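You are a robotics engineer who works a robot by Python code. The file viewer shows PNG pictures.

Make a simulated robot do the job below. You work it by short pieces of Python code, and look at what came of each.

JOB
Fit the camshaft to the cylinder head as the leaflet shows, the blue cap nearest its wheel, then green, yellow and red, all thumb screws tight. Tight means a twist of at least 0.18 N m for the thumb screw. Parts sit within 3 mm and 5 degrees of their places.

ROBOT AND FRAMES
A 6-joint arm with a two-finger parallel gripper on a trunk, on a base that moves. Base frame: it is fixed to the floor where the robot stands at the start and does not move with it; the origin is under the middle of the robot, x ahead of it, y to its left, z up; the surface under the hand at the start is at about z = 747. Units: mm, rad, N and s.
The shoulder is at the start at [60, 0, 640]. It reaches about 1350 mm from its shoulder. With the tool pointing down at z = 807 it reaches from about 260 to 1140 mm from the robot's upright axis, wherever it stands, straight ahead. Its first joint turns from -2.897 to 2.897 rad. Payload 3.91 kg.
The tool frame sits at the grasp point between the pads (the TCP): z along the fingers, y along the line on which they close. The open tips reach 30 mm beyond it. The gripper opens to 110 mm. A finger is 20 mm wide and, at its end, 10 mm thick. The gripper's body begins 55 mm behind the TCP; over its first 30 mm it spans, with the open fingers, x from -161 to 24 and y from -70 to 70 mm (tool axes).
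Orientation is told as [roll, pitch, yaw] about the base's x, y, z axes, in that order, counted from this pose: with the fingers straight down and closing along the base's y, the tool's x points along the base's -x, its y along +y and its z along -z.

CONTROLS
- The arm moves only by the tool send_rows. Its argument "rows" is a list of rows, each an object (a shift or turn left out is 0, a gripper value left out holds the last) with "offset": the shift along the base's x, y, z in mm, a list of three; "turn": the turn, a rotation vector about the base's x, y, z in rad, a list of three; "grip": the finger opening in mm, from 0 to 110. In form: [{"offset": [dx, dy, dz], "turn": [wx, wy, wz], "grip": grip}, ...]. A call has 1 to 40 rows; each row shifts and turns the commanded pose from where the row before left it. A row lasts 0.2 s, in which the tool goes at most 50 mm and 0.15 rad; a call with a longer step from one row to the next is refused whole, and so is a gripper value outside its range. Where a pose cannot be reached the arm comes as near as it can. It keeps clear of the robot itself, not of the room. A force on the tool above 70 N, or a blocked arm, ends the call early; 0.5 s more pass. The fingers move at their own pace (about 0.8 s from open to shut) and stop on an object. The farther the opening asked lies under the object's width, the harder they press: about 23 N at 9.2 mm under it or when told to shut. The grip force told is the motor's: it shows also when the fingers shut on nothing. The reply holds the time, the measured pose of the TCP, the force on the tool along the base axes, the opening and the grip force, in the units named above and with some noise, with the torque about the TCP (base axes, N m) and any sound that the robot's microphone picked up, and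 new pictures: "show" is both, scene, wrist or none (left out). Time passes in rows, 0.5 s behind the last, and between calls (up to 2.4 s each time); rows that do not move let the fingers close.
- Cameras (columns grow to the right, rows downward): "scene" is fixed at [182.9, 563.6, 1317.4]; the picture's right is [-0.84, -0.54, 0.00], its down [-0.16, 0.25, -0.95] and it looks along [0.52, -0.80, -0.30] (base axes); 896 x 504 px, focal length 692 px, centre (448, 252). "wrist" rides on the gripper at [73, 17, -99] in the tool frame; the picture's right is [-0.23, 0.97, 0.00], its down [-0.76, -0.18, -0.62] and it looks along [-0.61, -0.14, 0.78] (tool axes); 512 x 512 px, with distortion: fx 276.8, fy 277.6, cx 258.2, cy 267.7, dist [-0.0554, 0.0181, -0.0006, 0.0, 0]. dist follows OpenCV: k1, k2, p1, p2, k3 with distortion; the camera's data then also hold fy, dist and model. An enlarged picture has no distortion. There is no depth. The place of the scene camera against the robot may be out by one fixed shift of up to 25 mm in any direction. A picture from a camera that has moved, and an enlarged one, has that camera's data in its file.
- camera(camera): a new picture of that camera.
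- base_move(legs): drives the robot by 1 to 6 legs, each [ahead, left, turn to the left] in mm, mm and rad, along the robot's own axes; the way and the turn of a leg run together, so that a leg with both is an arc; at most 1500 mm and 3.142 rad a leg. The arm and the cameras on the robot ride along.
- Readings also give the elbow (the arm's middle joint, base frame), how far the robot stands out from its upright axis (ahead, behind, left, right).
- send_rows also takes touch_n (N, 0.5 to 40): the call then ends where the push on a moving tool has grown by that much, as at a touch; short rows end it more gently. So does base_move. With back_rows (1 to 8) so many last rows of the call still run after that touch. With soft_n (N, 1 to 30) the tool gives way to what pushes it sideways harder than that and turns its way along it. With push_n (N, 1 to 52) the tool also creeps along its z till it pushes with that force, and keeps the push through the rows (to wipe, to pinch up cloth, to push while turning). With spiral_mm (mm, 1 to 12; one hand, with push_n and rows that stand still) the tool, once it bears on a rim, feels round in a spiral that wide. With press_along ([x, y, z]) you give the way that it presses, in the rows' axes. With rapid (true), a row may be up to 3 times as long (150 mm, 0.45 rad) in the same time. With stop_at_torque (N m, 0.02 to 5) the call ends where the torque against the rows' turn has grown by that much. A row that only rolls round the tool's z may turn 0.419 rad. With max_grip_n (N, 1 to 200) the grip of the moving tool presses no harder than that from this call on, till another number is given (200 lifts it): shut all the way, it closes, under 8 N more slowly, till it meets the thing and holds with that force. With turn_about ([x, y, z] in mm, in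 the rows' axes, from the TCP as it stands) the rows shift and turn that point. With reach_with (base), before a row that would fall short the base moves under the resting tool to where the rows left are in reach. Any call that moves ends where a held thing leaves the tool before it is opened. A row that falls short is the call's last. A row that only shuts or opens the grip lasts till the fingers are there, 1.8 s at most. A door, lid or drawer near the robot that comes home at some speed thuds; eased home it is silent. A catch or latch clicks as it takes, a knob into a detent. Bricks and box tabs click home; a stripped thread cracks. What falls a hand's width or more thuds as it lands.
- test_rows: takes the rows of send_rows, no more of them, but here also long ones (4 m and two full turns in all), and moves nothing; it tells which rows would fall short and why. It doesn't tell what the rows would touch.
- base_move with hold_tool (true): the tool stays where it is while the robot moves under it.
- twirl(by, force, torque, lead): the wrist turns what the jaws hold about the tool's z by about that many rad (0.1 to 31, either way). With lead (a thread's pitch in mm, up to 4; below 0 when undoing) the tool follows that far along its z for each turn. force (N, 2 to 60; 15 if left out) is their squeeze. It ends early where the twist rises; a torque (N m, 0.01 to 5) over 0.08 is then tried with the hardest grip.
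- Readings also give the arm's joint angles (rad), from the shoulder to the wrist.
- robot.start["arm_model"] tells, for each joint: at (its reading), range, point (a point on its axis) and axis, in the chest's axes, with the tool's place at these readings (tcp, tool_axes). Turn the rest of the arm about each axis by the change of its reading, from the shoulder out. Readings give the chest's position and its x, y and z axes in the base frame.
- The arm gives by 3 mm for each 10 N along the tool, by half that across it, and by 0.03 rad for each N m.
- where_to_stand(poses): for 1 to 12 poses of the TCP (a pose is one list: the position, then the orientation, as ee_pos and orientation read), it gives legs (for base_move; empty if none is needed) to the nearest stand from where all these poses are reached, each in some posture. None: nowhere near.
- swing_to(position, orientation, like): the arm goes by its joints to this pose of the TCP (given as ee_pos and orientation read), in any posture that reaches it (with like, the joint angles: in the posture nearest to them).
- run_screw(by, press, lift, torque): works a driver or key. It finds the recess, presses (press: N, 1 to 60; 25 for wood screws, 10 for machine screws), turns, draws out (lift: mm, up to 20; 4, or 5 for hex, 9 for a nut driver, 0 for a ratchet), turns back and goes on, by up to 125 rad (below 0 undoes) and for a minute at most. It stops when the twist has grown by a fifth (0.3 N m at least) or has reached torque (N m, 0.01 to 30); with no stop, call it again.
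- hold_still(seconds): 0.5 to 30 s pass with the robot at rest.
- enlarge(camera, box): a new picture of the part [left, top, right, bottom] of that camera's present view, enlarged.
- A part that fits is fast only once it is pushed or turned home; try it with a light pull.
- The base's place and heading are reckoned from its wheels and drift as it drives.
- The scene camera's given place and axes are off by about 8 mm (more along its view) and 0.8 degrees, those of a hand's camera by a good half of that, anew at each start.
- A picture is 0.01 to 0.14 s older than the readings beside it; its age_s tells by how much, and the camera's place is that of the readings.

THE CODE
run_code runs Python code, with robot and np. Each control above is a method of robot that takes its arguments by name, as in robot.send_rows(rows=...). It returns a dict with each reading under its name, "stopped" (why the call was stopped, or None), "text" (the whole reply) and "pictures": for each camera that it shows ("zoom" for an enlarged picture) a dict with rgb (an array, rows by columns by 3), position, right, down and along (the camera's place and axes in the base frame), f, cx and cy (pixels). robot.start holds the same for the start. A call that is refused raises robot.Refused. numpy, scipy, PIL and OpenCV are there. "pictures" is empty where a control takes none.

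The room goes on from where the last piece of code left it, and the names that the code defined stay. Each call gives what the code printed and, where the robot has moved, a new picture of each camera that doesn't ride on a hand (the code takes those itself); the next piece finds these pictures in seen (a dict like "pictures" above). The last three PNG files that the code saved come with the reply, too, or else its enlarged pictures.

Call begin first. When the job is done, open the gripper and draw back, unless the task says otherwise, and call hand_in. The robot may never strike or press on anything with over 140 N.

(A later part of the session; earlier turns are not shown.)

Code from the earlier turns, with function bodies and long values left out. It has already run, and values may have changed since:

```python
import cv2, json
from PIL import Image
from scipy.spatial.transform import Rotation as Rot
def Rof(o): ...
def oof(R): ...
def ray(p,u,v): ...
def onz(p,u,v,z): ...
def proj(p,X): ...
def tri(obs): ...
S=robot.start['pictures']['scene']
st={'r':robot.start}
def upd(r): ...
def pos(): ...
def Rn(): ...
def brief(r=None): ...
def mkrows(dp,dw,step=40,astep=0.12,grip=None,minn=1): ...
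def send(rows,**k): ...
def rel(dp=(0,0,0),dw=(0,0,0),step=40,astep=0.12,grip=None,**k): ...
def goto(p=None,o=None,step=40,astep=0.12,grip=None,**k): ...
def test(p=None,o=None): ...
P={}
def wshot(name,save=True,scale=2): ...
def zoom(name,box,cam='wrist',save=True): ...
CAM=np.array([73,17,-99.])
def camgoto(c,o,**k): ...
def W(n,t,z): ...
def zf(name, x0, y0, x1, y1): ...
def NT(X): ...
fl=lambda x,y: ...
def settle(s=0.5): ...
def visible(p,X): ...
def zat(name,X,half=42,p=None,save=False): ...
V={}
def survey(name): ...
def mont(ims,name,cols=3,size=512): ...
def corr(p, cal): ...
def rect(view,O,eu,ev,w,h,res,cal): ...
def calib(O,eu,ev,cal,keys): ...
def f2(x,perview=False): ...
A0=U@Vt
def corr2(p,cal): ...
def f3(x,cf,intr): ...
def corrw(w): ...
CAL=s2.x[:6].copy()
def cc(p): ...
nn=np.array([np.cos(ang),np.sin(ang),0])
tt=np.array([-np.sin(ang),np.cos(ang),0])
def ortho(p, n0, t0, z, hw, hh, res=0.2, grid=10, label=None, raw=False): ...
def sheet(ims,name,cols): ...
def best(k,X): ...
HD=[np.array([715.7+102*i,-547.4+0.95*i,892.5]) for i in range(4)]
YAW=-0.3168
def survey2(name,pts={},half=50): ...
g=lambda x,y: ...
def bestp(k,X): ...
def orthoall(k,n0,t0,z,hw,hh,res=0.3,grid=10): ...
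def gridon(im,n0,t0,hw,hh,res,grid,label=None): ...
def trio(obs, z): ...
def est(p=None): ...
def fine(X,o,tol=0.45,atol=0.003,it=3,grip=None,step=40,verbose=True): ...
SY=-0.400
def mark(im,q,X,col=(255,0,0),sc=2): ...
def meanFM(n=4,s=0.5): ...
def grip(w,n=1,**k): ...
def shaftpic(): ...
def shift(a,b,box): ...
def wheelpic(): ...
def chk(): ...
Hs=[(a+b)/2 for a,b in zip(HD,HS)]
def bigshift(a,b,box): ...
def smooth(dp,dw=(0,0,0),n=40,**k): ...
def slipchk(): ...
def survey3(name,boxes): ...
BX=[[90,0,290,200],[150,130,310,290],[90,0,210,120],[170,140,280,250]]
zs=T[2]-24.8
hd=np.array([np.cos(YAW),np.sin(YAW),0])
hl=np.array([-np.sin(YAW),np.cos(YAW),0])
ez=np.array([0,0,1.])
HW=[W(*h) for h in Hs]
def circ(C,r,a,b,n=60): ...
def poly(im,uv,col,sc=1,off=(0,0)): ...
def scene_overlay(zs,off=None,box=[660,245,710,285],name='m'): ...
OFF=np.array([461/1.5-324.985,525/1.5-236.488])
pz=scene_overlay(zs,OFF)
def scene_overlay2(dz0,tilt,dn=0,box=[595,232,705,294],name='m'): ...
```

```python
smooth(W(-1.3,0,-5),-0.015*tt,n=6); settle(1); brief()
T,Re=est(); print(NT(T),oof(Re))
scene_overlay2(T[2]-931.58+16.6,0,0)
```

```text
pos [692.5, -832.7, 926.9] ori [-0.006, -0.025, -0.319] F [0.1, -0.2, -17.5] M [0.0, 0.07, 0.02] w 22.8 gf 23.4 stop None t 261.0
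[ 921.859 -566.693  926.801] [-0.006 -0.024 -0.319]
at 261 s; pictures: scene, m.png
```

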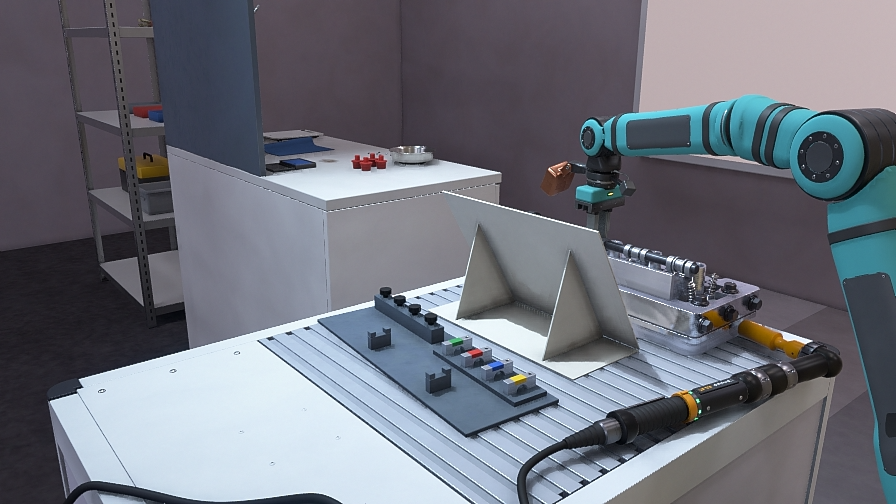

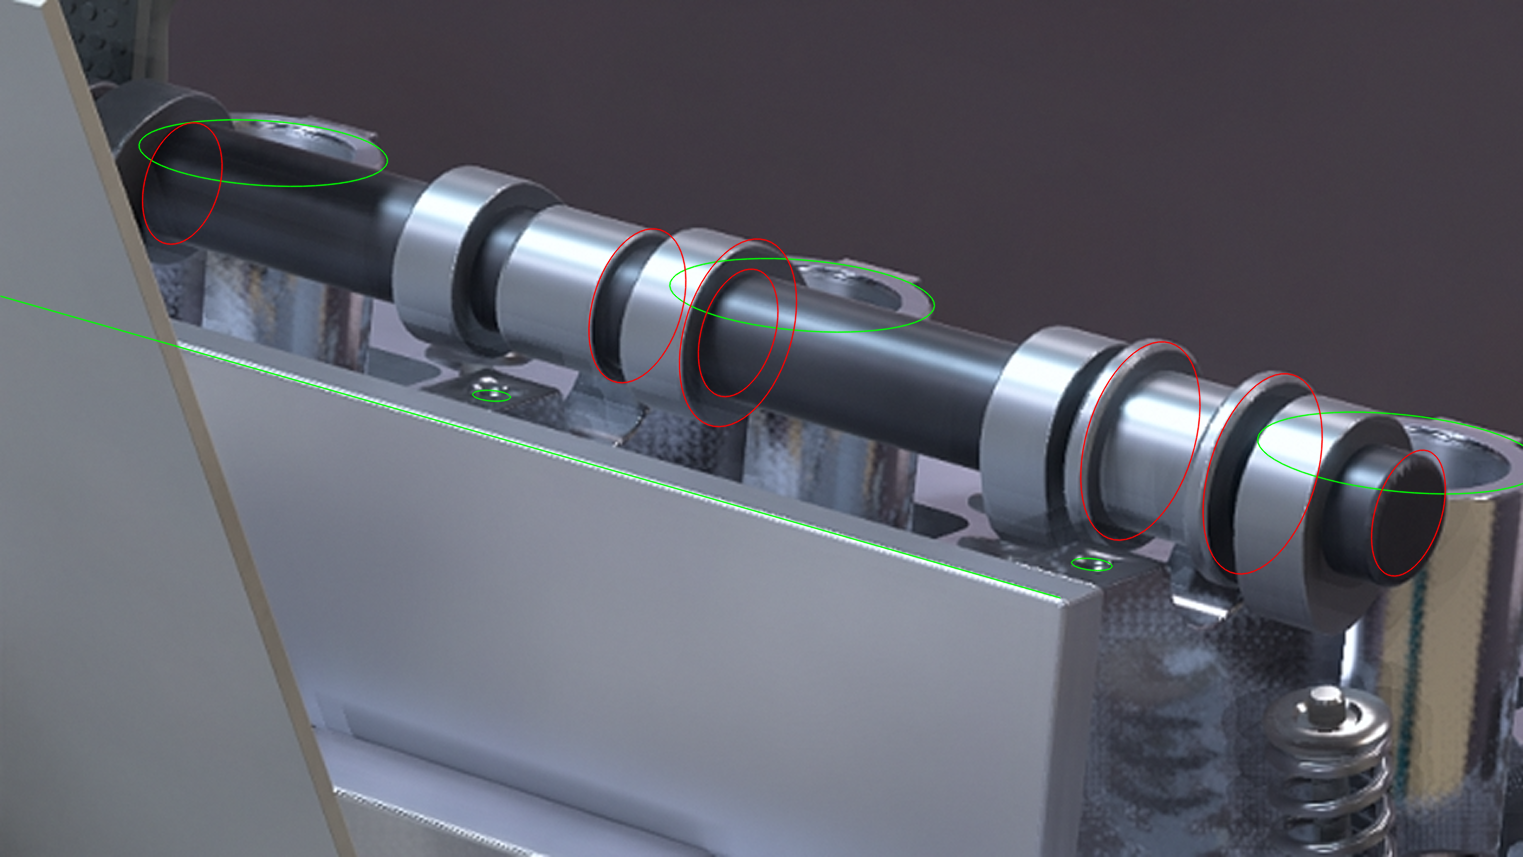

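```python
for i in range(10):
    rel([0,0,-1.5]); F,Mo=meanFM(2); T,Re=est(); print(NT(T),oof(Re),NT(F),NT(Mo))
    if F[2]>-15 or np.abs(F[:2]).max()>3: break
scene_overlay2(T[2]-931.58+16.6,0,0)
survey3('p3',BX); Image.fromarray(cv2.resize(V['p3']['tiles'][1]['rgb'],(900,900),interpolation=cv2.INTER_CUBIC)).save('m2.png')
```

```text
[ 922.137 -566.637  925.113] [-0.005 -0.023 -0.319] [  0.101   0.029 -17.245] [-0.021  0.172  0.085]
[ 922.774 -566.674  924.479] [-0.004 -0.029 -0.317] [ -0.028  -0.696 -17.53 ] [-0.019  0.104  0.06 ]
[ 923.146 -567.355  922.672] [-0.005 -0.026 -0.315] [  0.069  -0.531 -16.485] [-0.013  0.149  0.06 ]
[ 922.805 -567.07   922.658] [-0.004 -0.028 -0.314] [  0.744  -1.981 -14.03 ] [-0.019  0.104  0.12 ]
at 267 s; pictures: scene, m.png, m2.png
```

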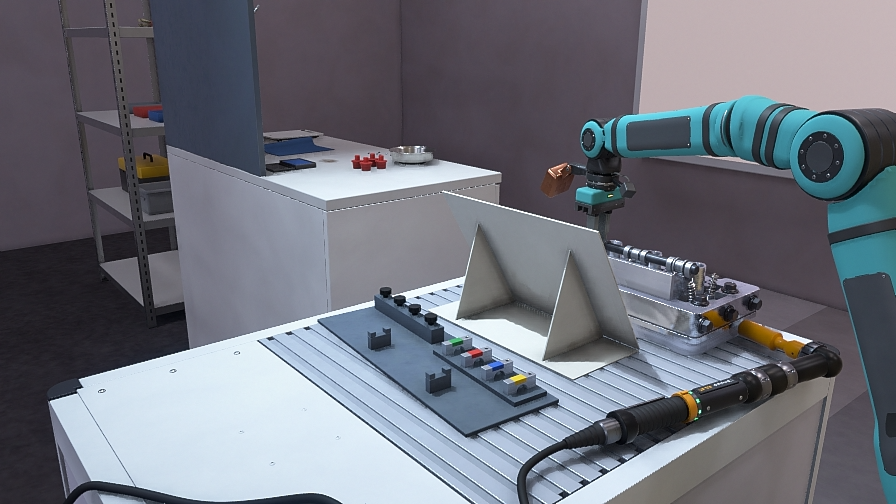

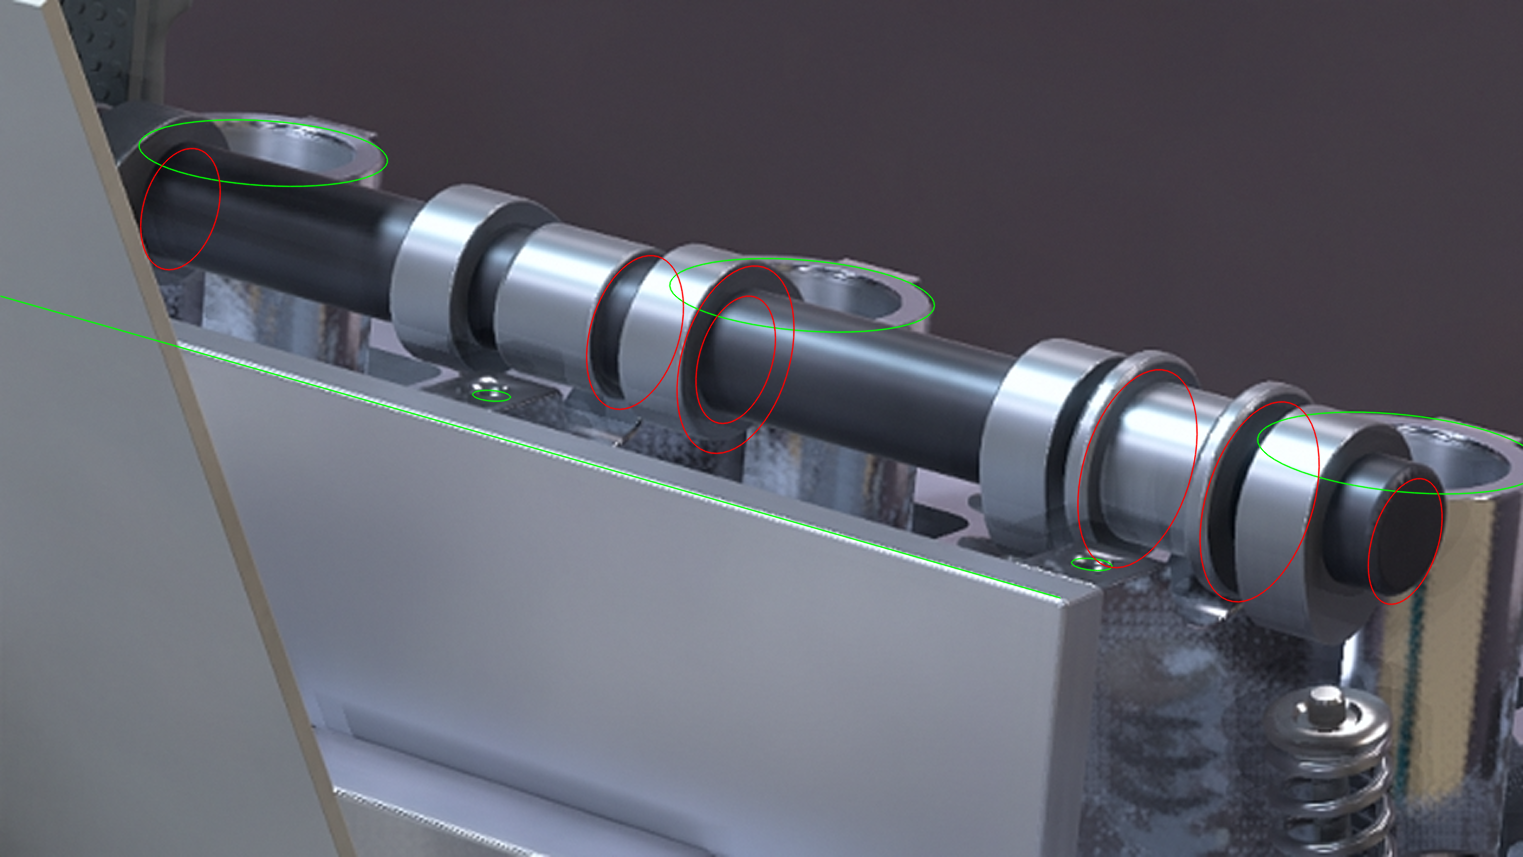

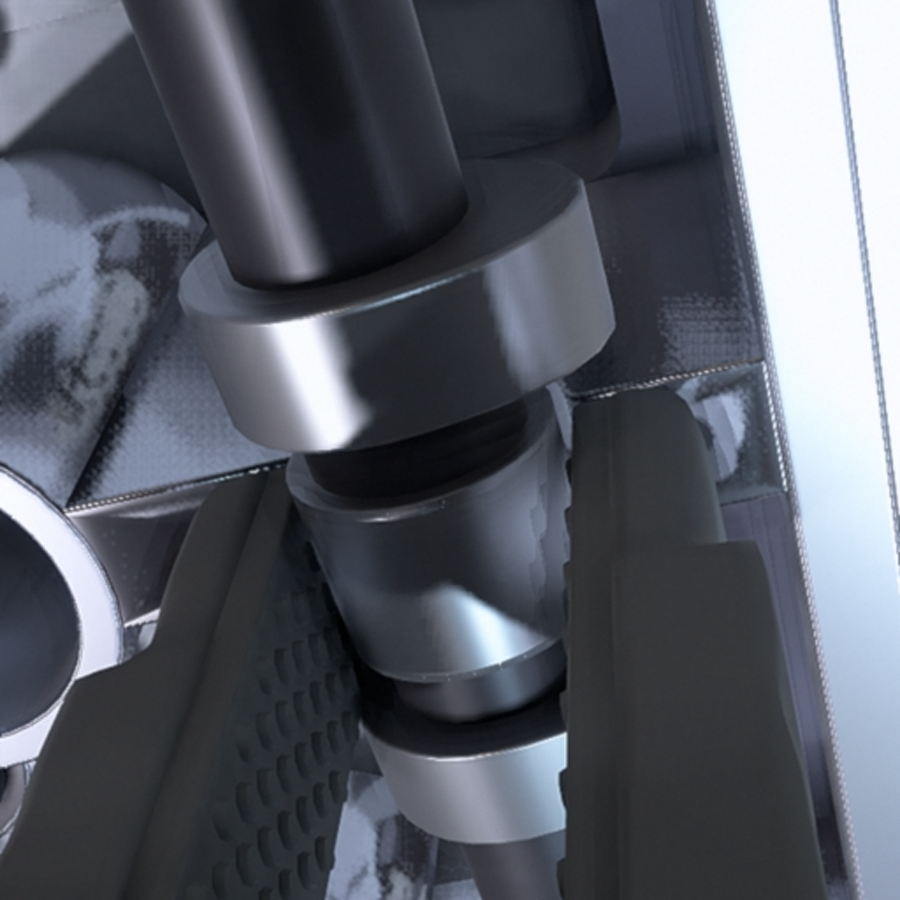

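```python
pz0=zoom('zs',[660,245,710,285],cam='scene',save=False); endref=pz0['rgb'].copy()
Jm=np.array([proj(pz0,HW[0]+e)[0]-proj(pz0,HW[0])[0] for e in(hd,ez)]).T
def endshift():
    p=zoom('zs',[660,245,710,285],cam='scene',save=False)
    d,sc=bigshift(endref,p['rgb'],(400,250,600,380)); return np.linalg.solve(Jm,d).round(2),round(sc,2)
def stat(tag=''):
    F,Mo=meanFM(3); T,Re=est(); print(tag,NT(T),oof(Re),'F',NT(F),'M',NT(Mo),'end n,z',endshift()); return F,Mo
rel([0,0,2.0]); stat('up')
rel([0,0,0],-0.016*tt); stat('dip')
pz=scene_overlay(892.5+9,OFF)
```

```text
up [ 922.75  -567.811  923.573] [-0.004 -0.029 -0.318] F [  0.013   0.107 -17.257] M [0.005 0.079 0.013] end n,z (array([1.07, 0.05]), np.float32(1.0))
dip [ 923.338 -566.892  923.895] [-0.007 -0.045 -0.317] F [  0.353   0.007 -17.39 ] M [ 0.013  0.064 -0.01 ] end n,z (array([ 1.5 , -2.35]), np.float32(0.98))
[[324.985 236.488]] 8723.8 -2538.2 88.2
at 271 s; pictures: scene, m.png
```

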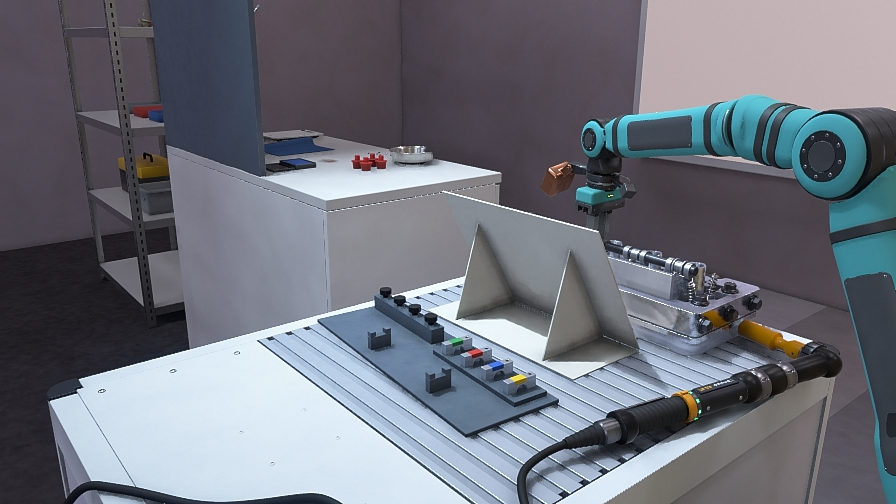

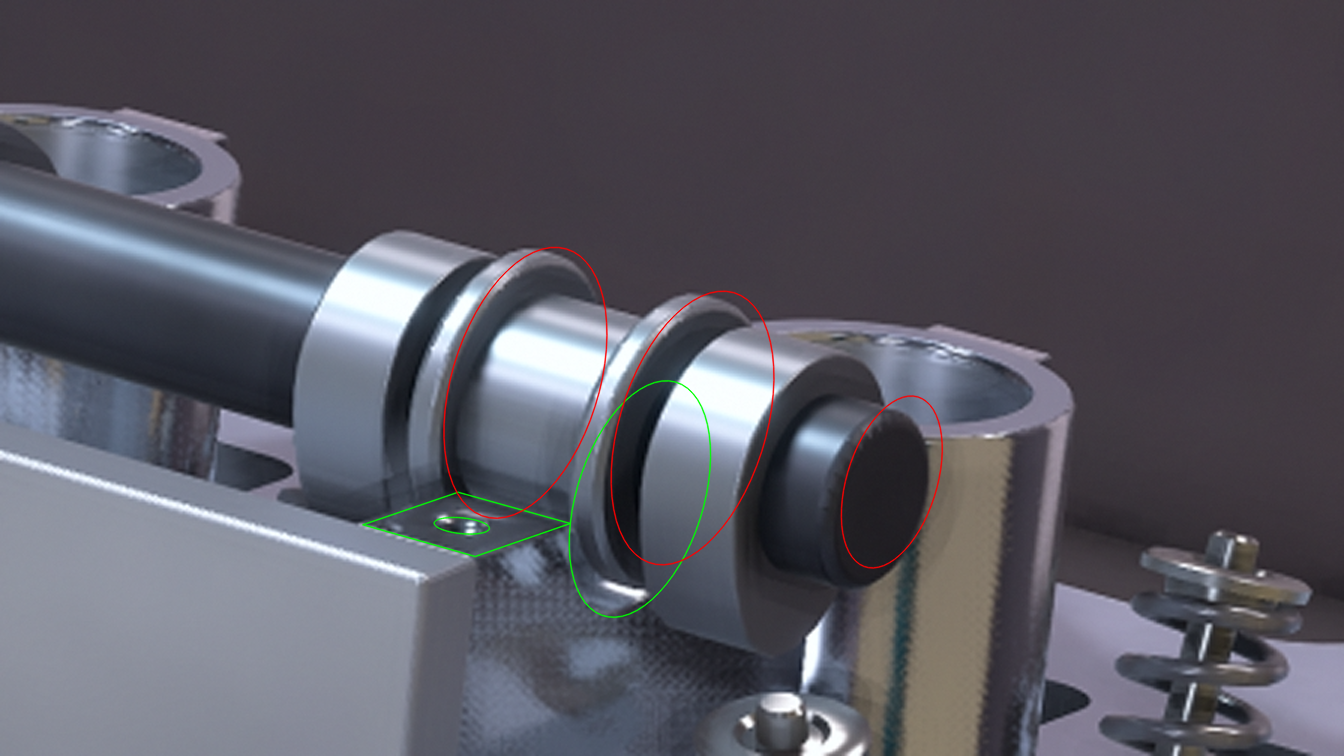

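```python
rel([0,0,0],-0.014*tt); stat('dip')
for i in range(4):
    rel([0,0,-1.0]); F,Mo=stat('down')
    if F[2]>-16: break
pz=scene_overlay(892.5+3,OFF)
```

```text
dip [ 922.606 -566.678  923.989] [-0.005 -0.054 -0.317] F [  0.003  -0.031 -17.653] M [0.002 0.078 0.007] end n,z (array([ 2.12, -4.64]), np.float32(0.99))
down [ 922.451 -566.282  923.771] [-0.005 -0.054 -0.316] F [  0.161  -1.339 -14.59 ] M [ 0.009  0.109 -0.013] end n,z (array([ 2.1, -4.8]), np.float32(0.99))
[[324.985 236.488]] 8723.8 -2538.2 88.2
at 275 s; pictures: scene, m.png
```

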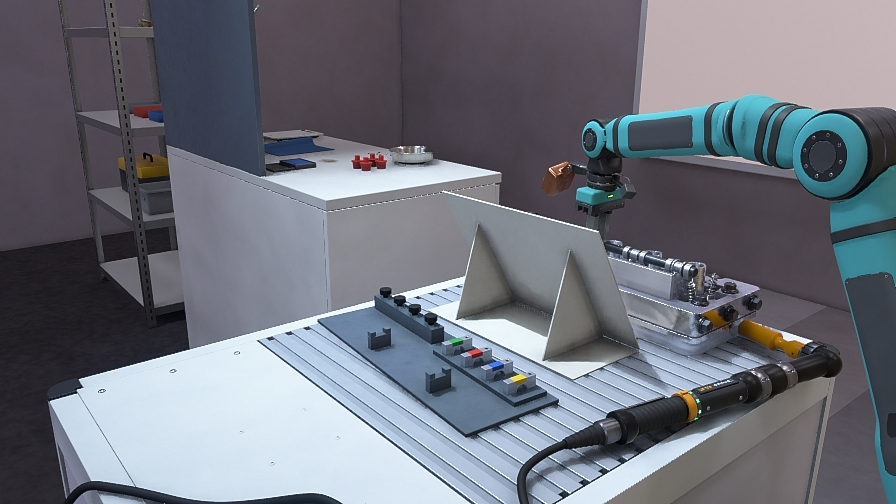

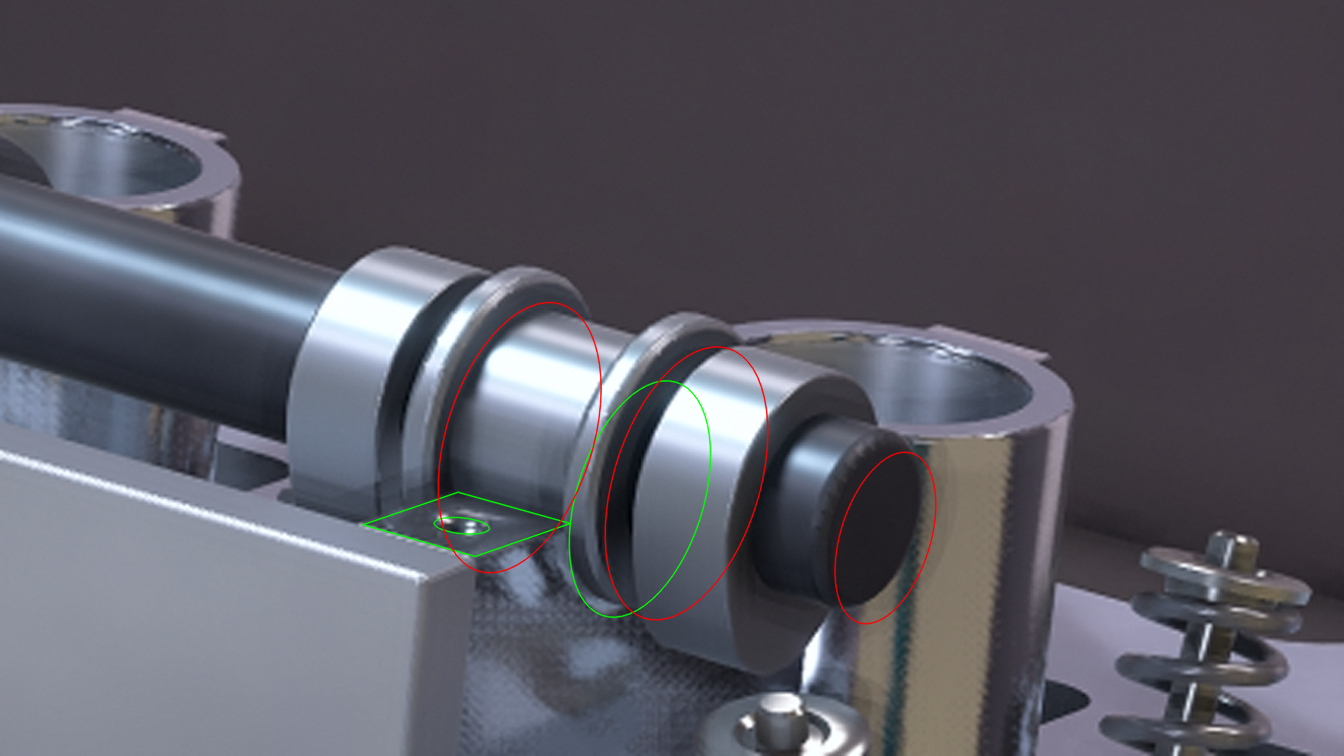

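```python
r=grip(28,2); print(r['text'][-300:]); stat('released')
rel([0,0,30],step=8); grip(60); goto(W(900,-567,1000),[0,0,YAW]); settle(); brief()
print(endshift())
pz=scene_overlay(892.5,OFF)
survey2('a0',{i:HW[i] for i in range(4)},55)
Image.fromarray(cv2.resize(V['a0']['raw']['rgb'],(1024,1024),interpolation=cv2.INTER_CUBIC)).save('m2.png')
```

```text
0.271]
elbow: [221.2, -523.9, 1179.5]
joints allow a turn about the tool's z of: [3.142, -2.618]
robot x, y, heading: [-47.0, -385.3, 0.002]
stands out: [898.0, 305.0, 305.0, 537.0]
chest position: [15.7, -386.6, 639.4]
chest axes: [[1.0, -0.0009, -0.004], [0.0009, 1.0, 0.002], [0.004, -0.002, 1.0]]
released [ 922.359 -567.024  923.31 ] [-0.008 -0.057 -0.315] F [0.223 0.371 2.16 ] M [ 0.072  0.028 -0.01 ] end n,z (array([ 2.39, -9.95]), np.float32(0.98))
pos [669.2, -825.5, 1000.2] ori [0.002, 0.004, -0.316] F [0.3, 0.5, -0.8] M [-0.02, 0.01, 0.02] w 59.8 gf 0.0 stop None t 281.0
(array([ 2.39, -9.95]), np.float32(0.98))
[[324.985 236.488]] 8723.8 -2538.2 88.2
a0 [ 898.496 -567.437 1000.2  ] [0.002, 0.004, -0.316] [1, 2, 3]
at 282 s; pictures: scene, m.png, m2.png
```

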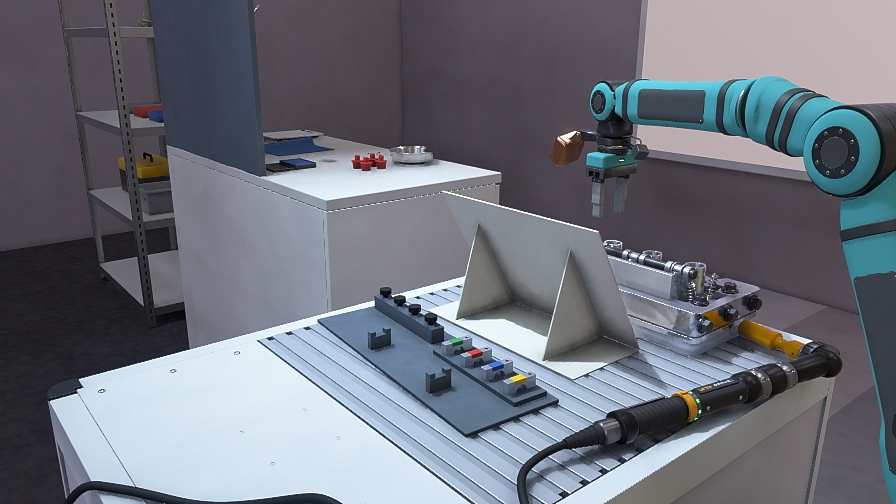

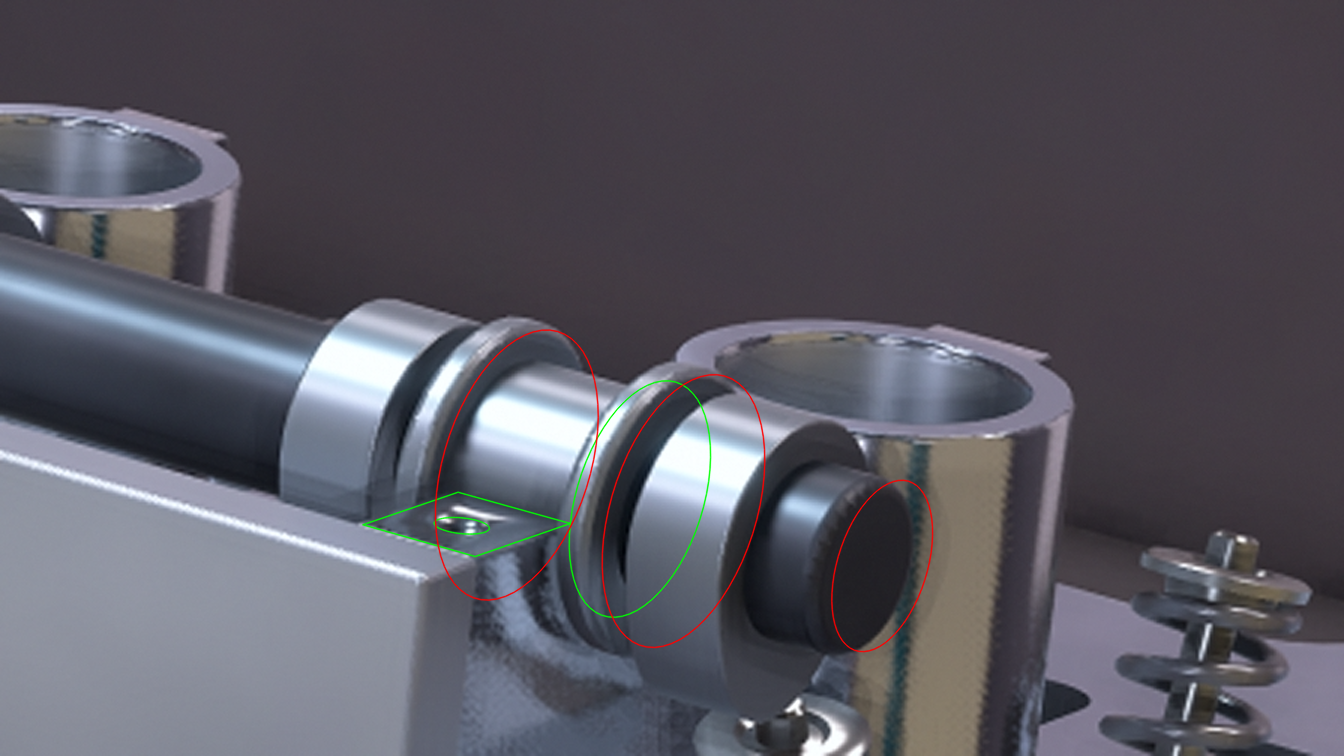

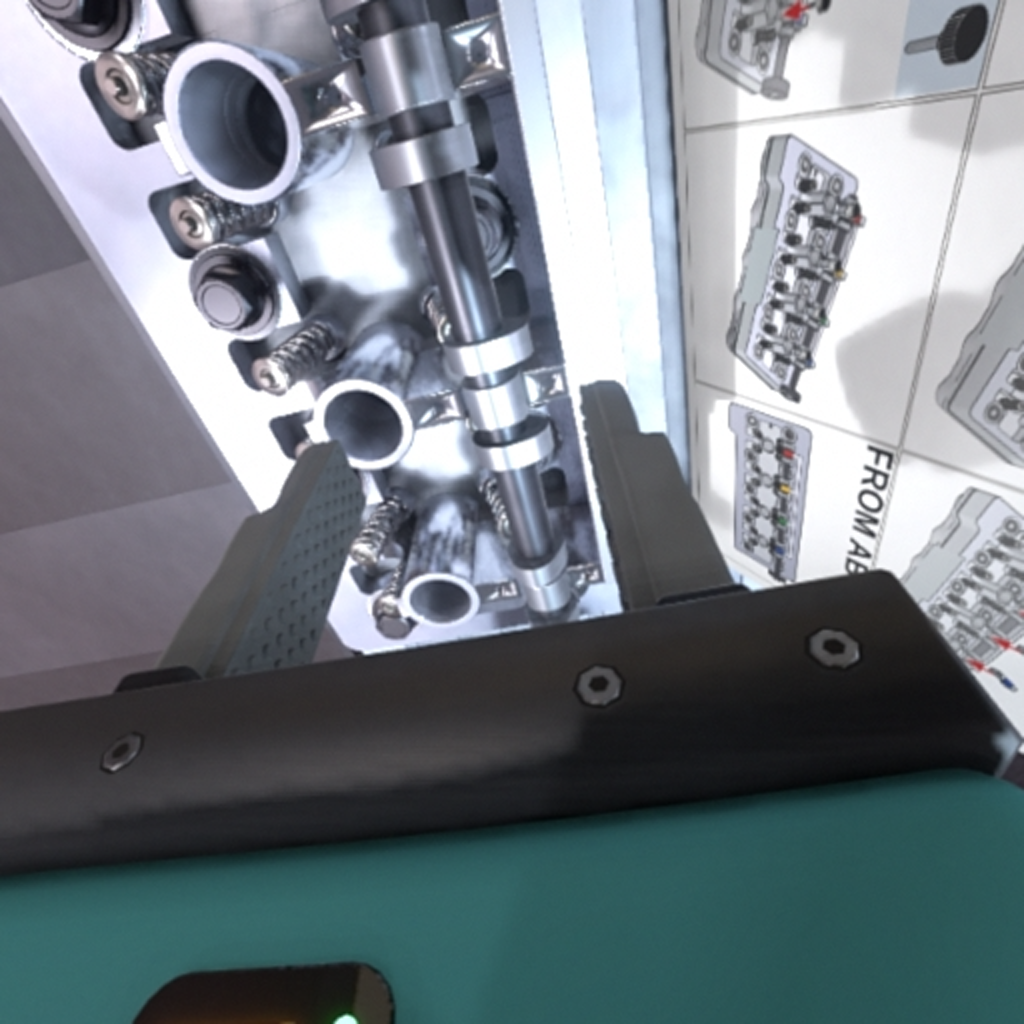

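```python
HP={i:HW[i] for i in range(4)}
goto(W(775,-590,975),[0,0,YAW],grip=110); survey2('a1',HP,70)
goto(W(1075,-590,975),[0,0,YAW]); survey2('a2',HP,70)
sheet([orthoall('a1',716,-569,892.5,38,36,res=0.11,grid=5),orthoall('a2',1022,-566,892.5,38,36,res=0.11,grid=5)],'m',2)
mont([V[k]['raw']['rgb'] for k in('a1','a2')],'m2',2,768)
```

```text
a1 [ 775.74  -589.341  973.1  ] [-0.004, -0.004, -0.315] [0, 1]
a2 [1075.316 -591.741  977.6  ] [-0.004, 0.003, -0.326] [3]
at 286 s; pictures: scene, m.png, m2.png
```

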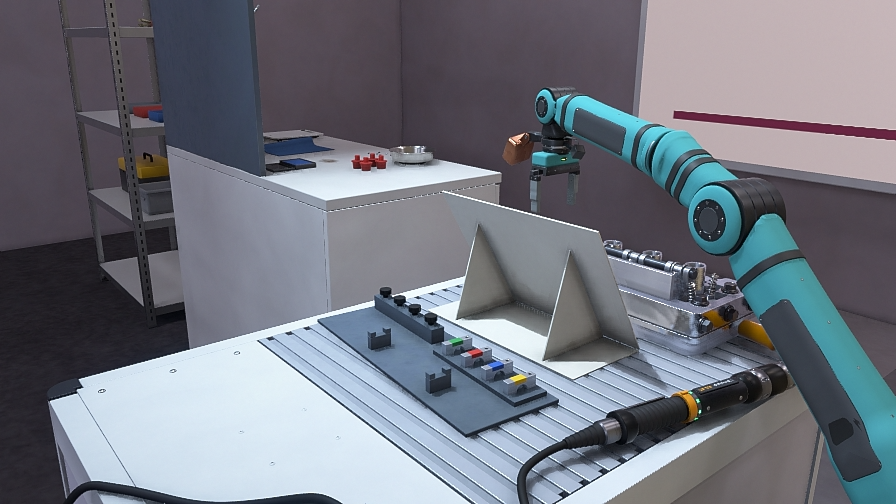

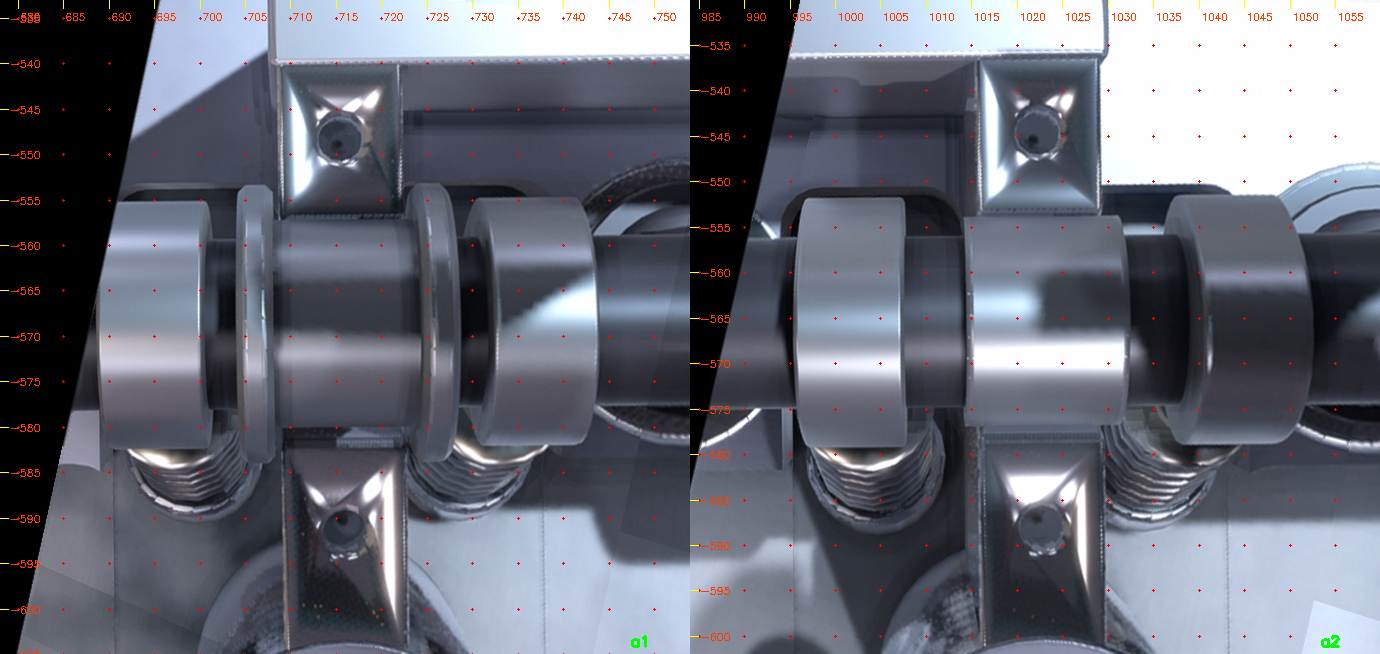

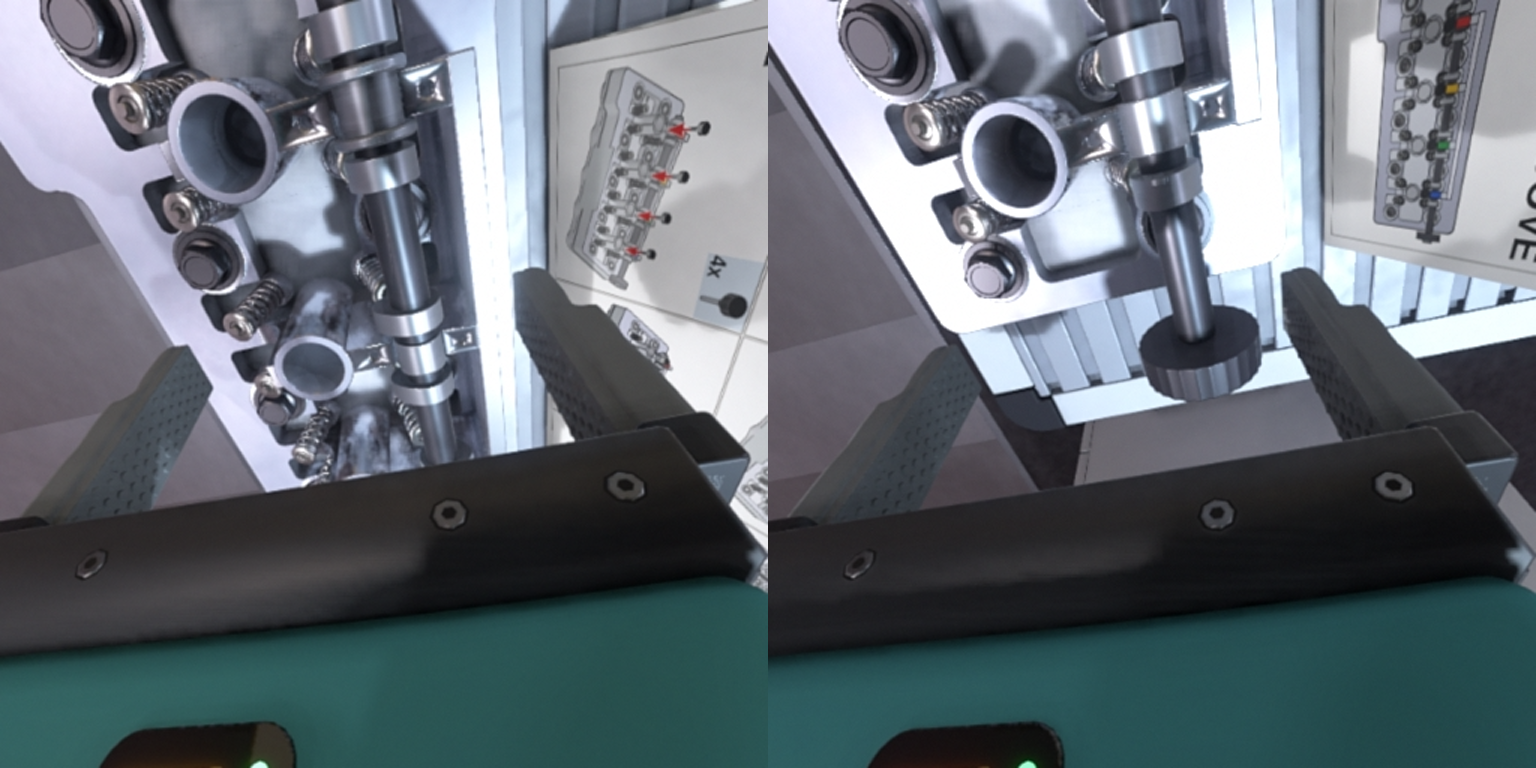

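```python
def cross(t_to,n_=880,yaw=None,z=1085):
    T=NT(pos()); 
    goto(W(min(T[0],950),T[1],z) if T[2]<z-5 else pos()); goto(W(n_,t_to,z),[0,0,YAW if yaw is None else yaw])
cross(-170,800,SY)
CP={i:W(728.5+60*i,-153-4.3*i,786) for i in range(4)}
goto(W(760,-170,860),[0,0,SY]); survey2('k0',CP,62)
goto(W(840,-175,860),[0,0,SY]); survey2('k1',CP,62)
goto(W(930,-180,870),[0,0,SY]); survey2('k2',CP,62)
ims=[]
for i in range(4):
    for k in('k0','k1','k2','t0','t1','t3'):
        if visible(cc(V[k]['raw']),CP[i]) : ims.append(orthoall(k,728.5+60*i,-153-4.3*i,786,17,36,res=0.15,grid=5))
sheet(ims,'m',6); print(len(ims))
```

```text
k0 [ 759.288 -170.726  855.6  ] [-0.003, 0.005, -0.404] [0, 1, 2]
k1 [ 842.002 -174.935  862.2  ] [0.004, 0.0, -0.394] [1, 2, 3]
k2 [ 928.332 -181.72   870.1  ] [-0.001, -0.003, -0.401] [2, 3]
16
at 296 s; pictures: scene, m.png
```

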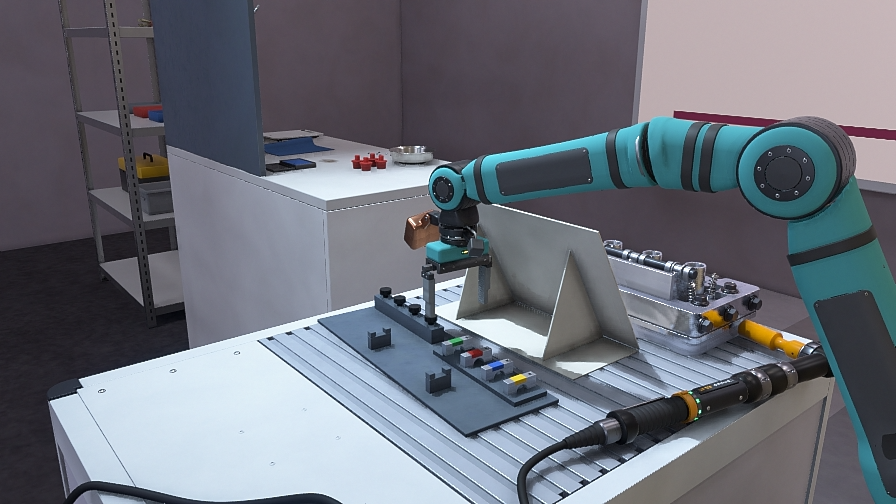

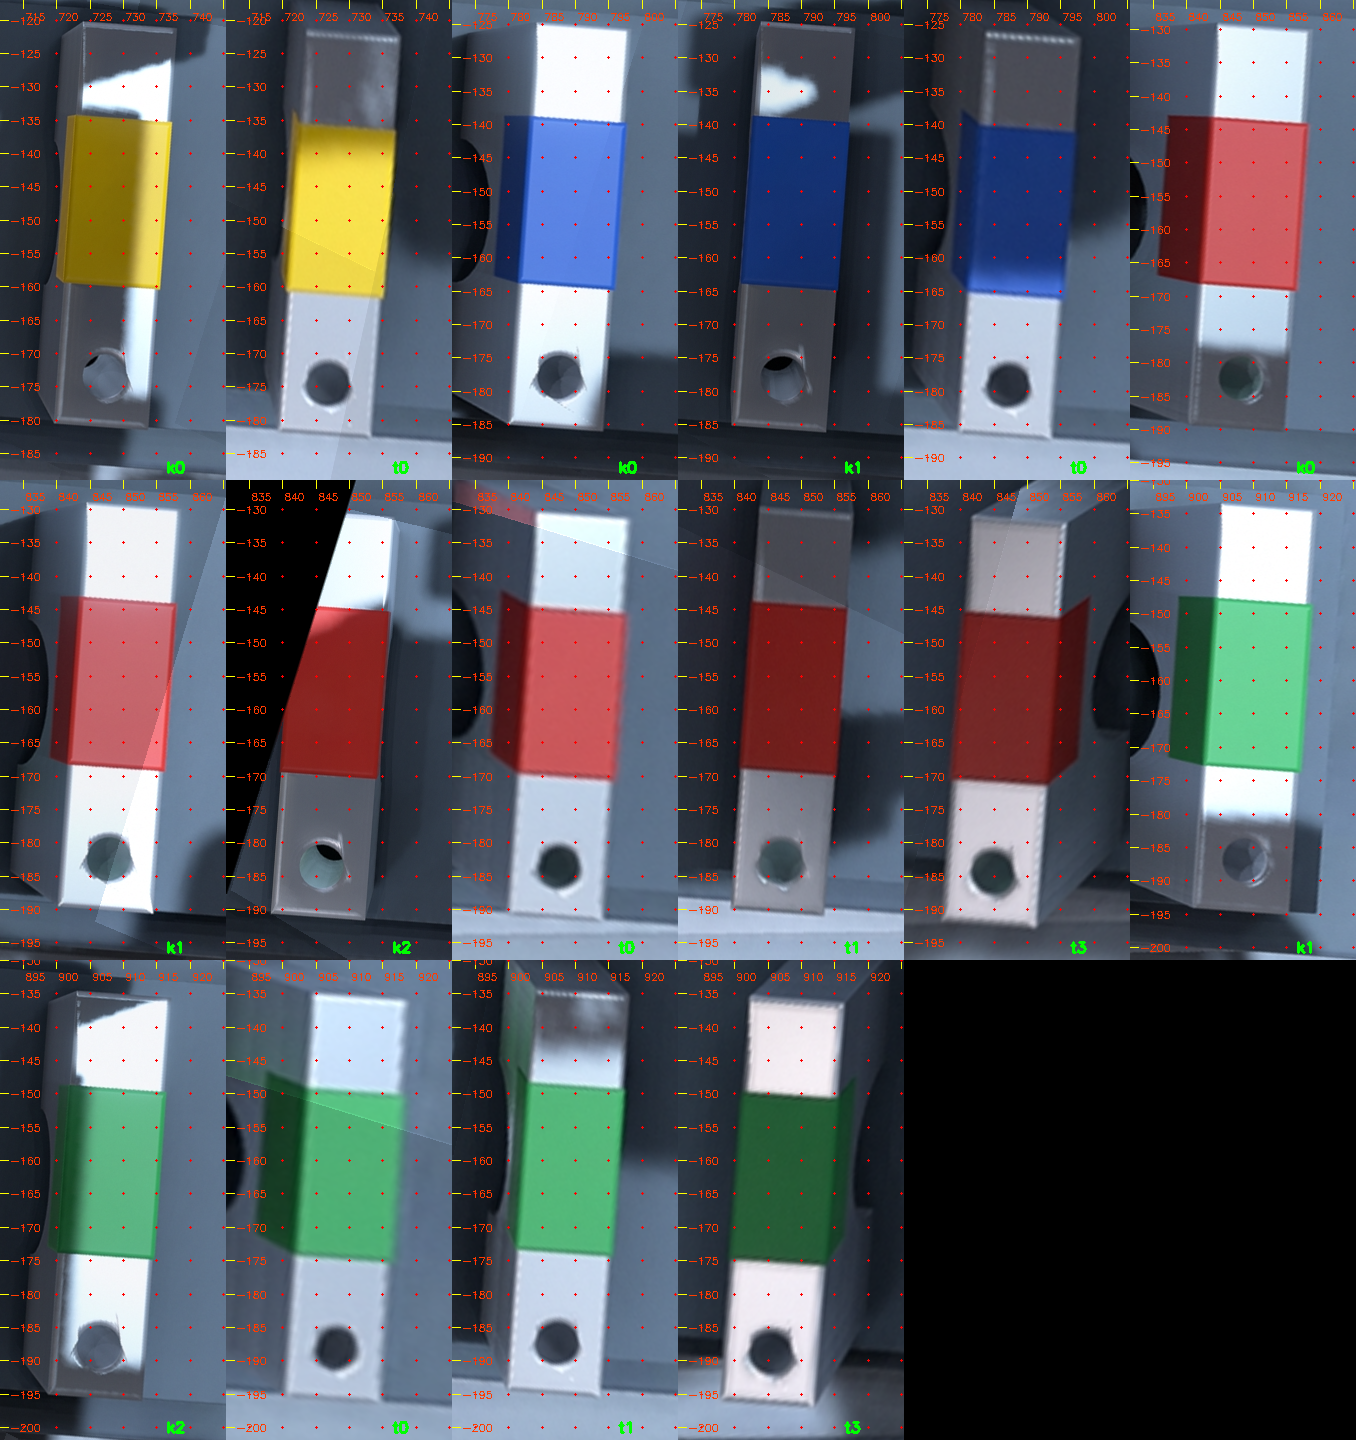

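```python
CAPS={'yellow':W(728.4,-151.5,787),'blue':W(788.5,-155.9,787),'red':W(848.4,-160.4,787),'green':W(908.4,-164.9,787)}
CY=-0.396
def pick_cap(col):
    C=CAPS[col]
    goto(C+[0,0,65],[0,0,CY],grip=76)
    fine(C+[0,0,45],[0,0,CY],it=1)
    r=rel([0,0,-27],step=10,touch_n=5)
    if r['stopped']: return
    fine(C+[0,0,18],[0,0,CY],it=2)
    survey3(col+'_open',[[130,130,350,350]])
    grip(0,2); F,Mo=meanFM(2); Tg,Rg=est(); print('closed',NT(Tg),oof(Rg),NT(F),NT(Mo),st['r']['grip_width'])
    survey3(col+'_closed',[[130,130,350,350]])
    for i in range(3):
        rel([0,0,4],step=2); F,Mo=meanFM(1); print('lift',NT(pos()),NT(F),NT(Mo))
        if abs(F[2])>10: return
    rel([0,0,30],step=8); F,Mo=meanFM(2); print('up',NT(pos()),NT(F),NT(Mo),st['r']['grip_width'])
    survey3(col+'_up',[[130,130,350,350]])
pick_cap('blue')
sheet([V['blue_'+k]['tiles'][0]['rgb'] for k in('open','closed','up')],'m',3)
u,v=proj(S,pos()-[0,0,30])[0]; zoom('z',[u-45,v-20,u+45,v+35],cam='scene')
```

```text
fine it 1 at [ 788.239 -156.328  831.922] err [-0.261 -0.428 -0.078] rot err [2.75  4.074 2.302] F [-0.07, 0.01, 0.05] M [0.01, 0.01, 0.01]
fine it 2 at [ 789.207 -157.481  805.18 ] err [ 0.707 -1.581  0.18 ] rot err [-4.126 -0.947  0.742] F [-0.54, -0.19, -0.24] M [0.02, -0.03, 0.01]
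closed [ 788.566 -156.728  804.905] [-0.     0.003 -0.392] [ 0.193 -0.383  0.765] [ 0.008 -0.008 -0.01 ] 59.1
lift [ 789.395 -157.054  808.2  ] [-0.093  1.584 -0.64 ] [ 0.057 -0.012  0.01 ]
lift [ 790.665 -158.313  813.3  ] [-0.054 -0.029 -0.53 ] [-0.003 -0.022  0.   ]
lift [ 789.112 -157.466  817.1  ] [ 0.478 -0.134 -0.73 ] [ 0.013 -0.006  0.   ]
up [ 791.225 -156.224  847.   ] [ 0.077 -0.148 -0.66 ] [ 0.02   0.017 -0.02 ] 59.1
at 312 s; pictures: scene, m.png, z.png
```

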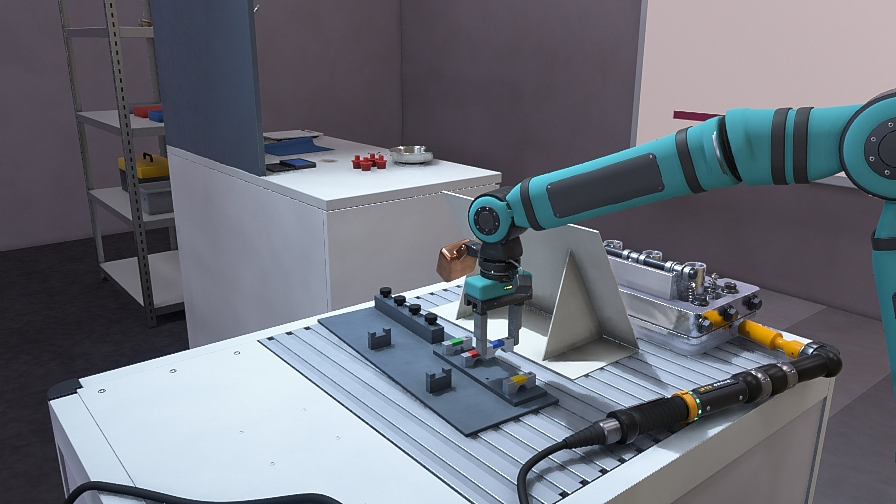

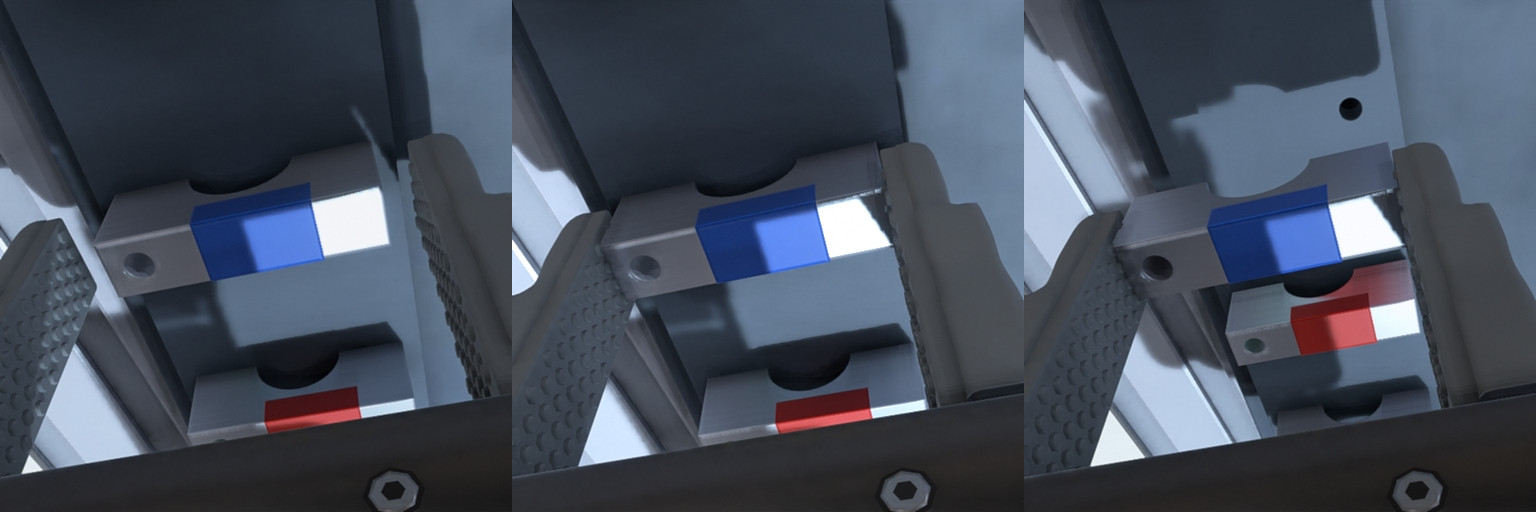

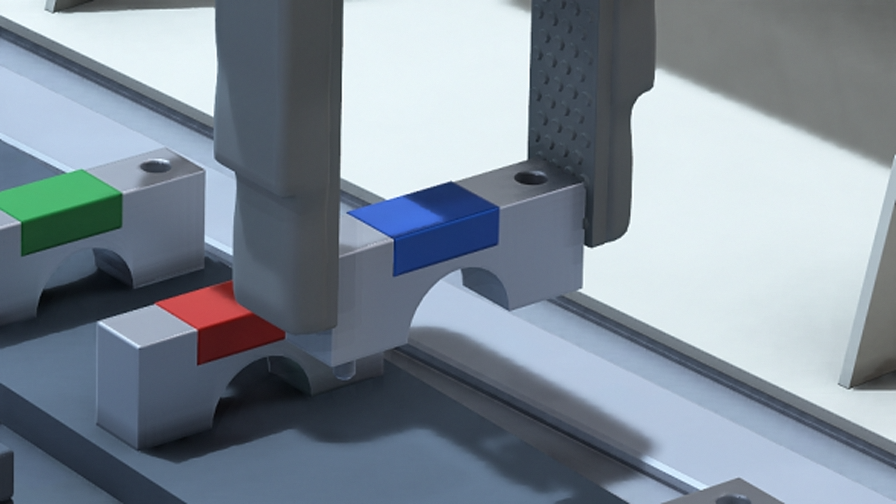

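```python
RC=A0@Rot.from_rotvec(CAL[:3]).as_matrix(); PC=CAM+A0@CAL[3:6]
def intool(p):
    q={k:p[k] for k in p if k in('f','cx','cy','fy','dist','rgb')}; q['position']=PC; q['right'],q['down'],q['along']=RC[:,0],RC[:,1],RC[:,2]; return q
pc=zoom('cap',[155,160,305,310],save=False)
im=cv2.resize(pc['rgb'],(1536,1536),interpolation=cv2.INTER_CUBIC)[:1050]
im=np.clip(255*(im/255.)**0.7,0,255).astype(np.uint8)
Image.fromarray(im).save('m.png')
zs_=P['z']; X=pos()-[0,0,30]; print([(proj(zs_,X+e)[0]-proj(zs_,X)[0]) for e in(nn,tt,ez)])
```

```text
[array([-3.611, -1.75 ]), array([-3.935,  1.395]), array([ 0.118, -4.882])]
at 312 s; pictures: m.png
```

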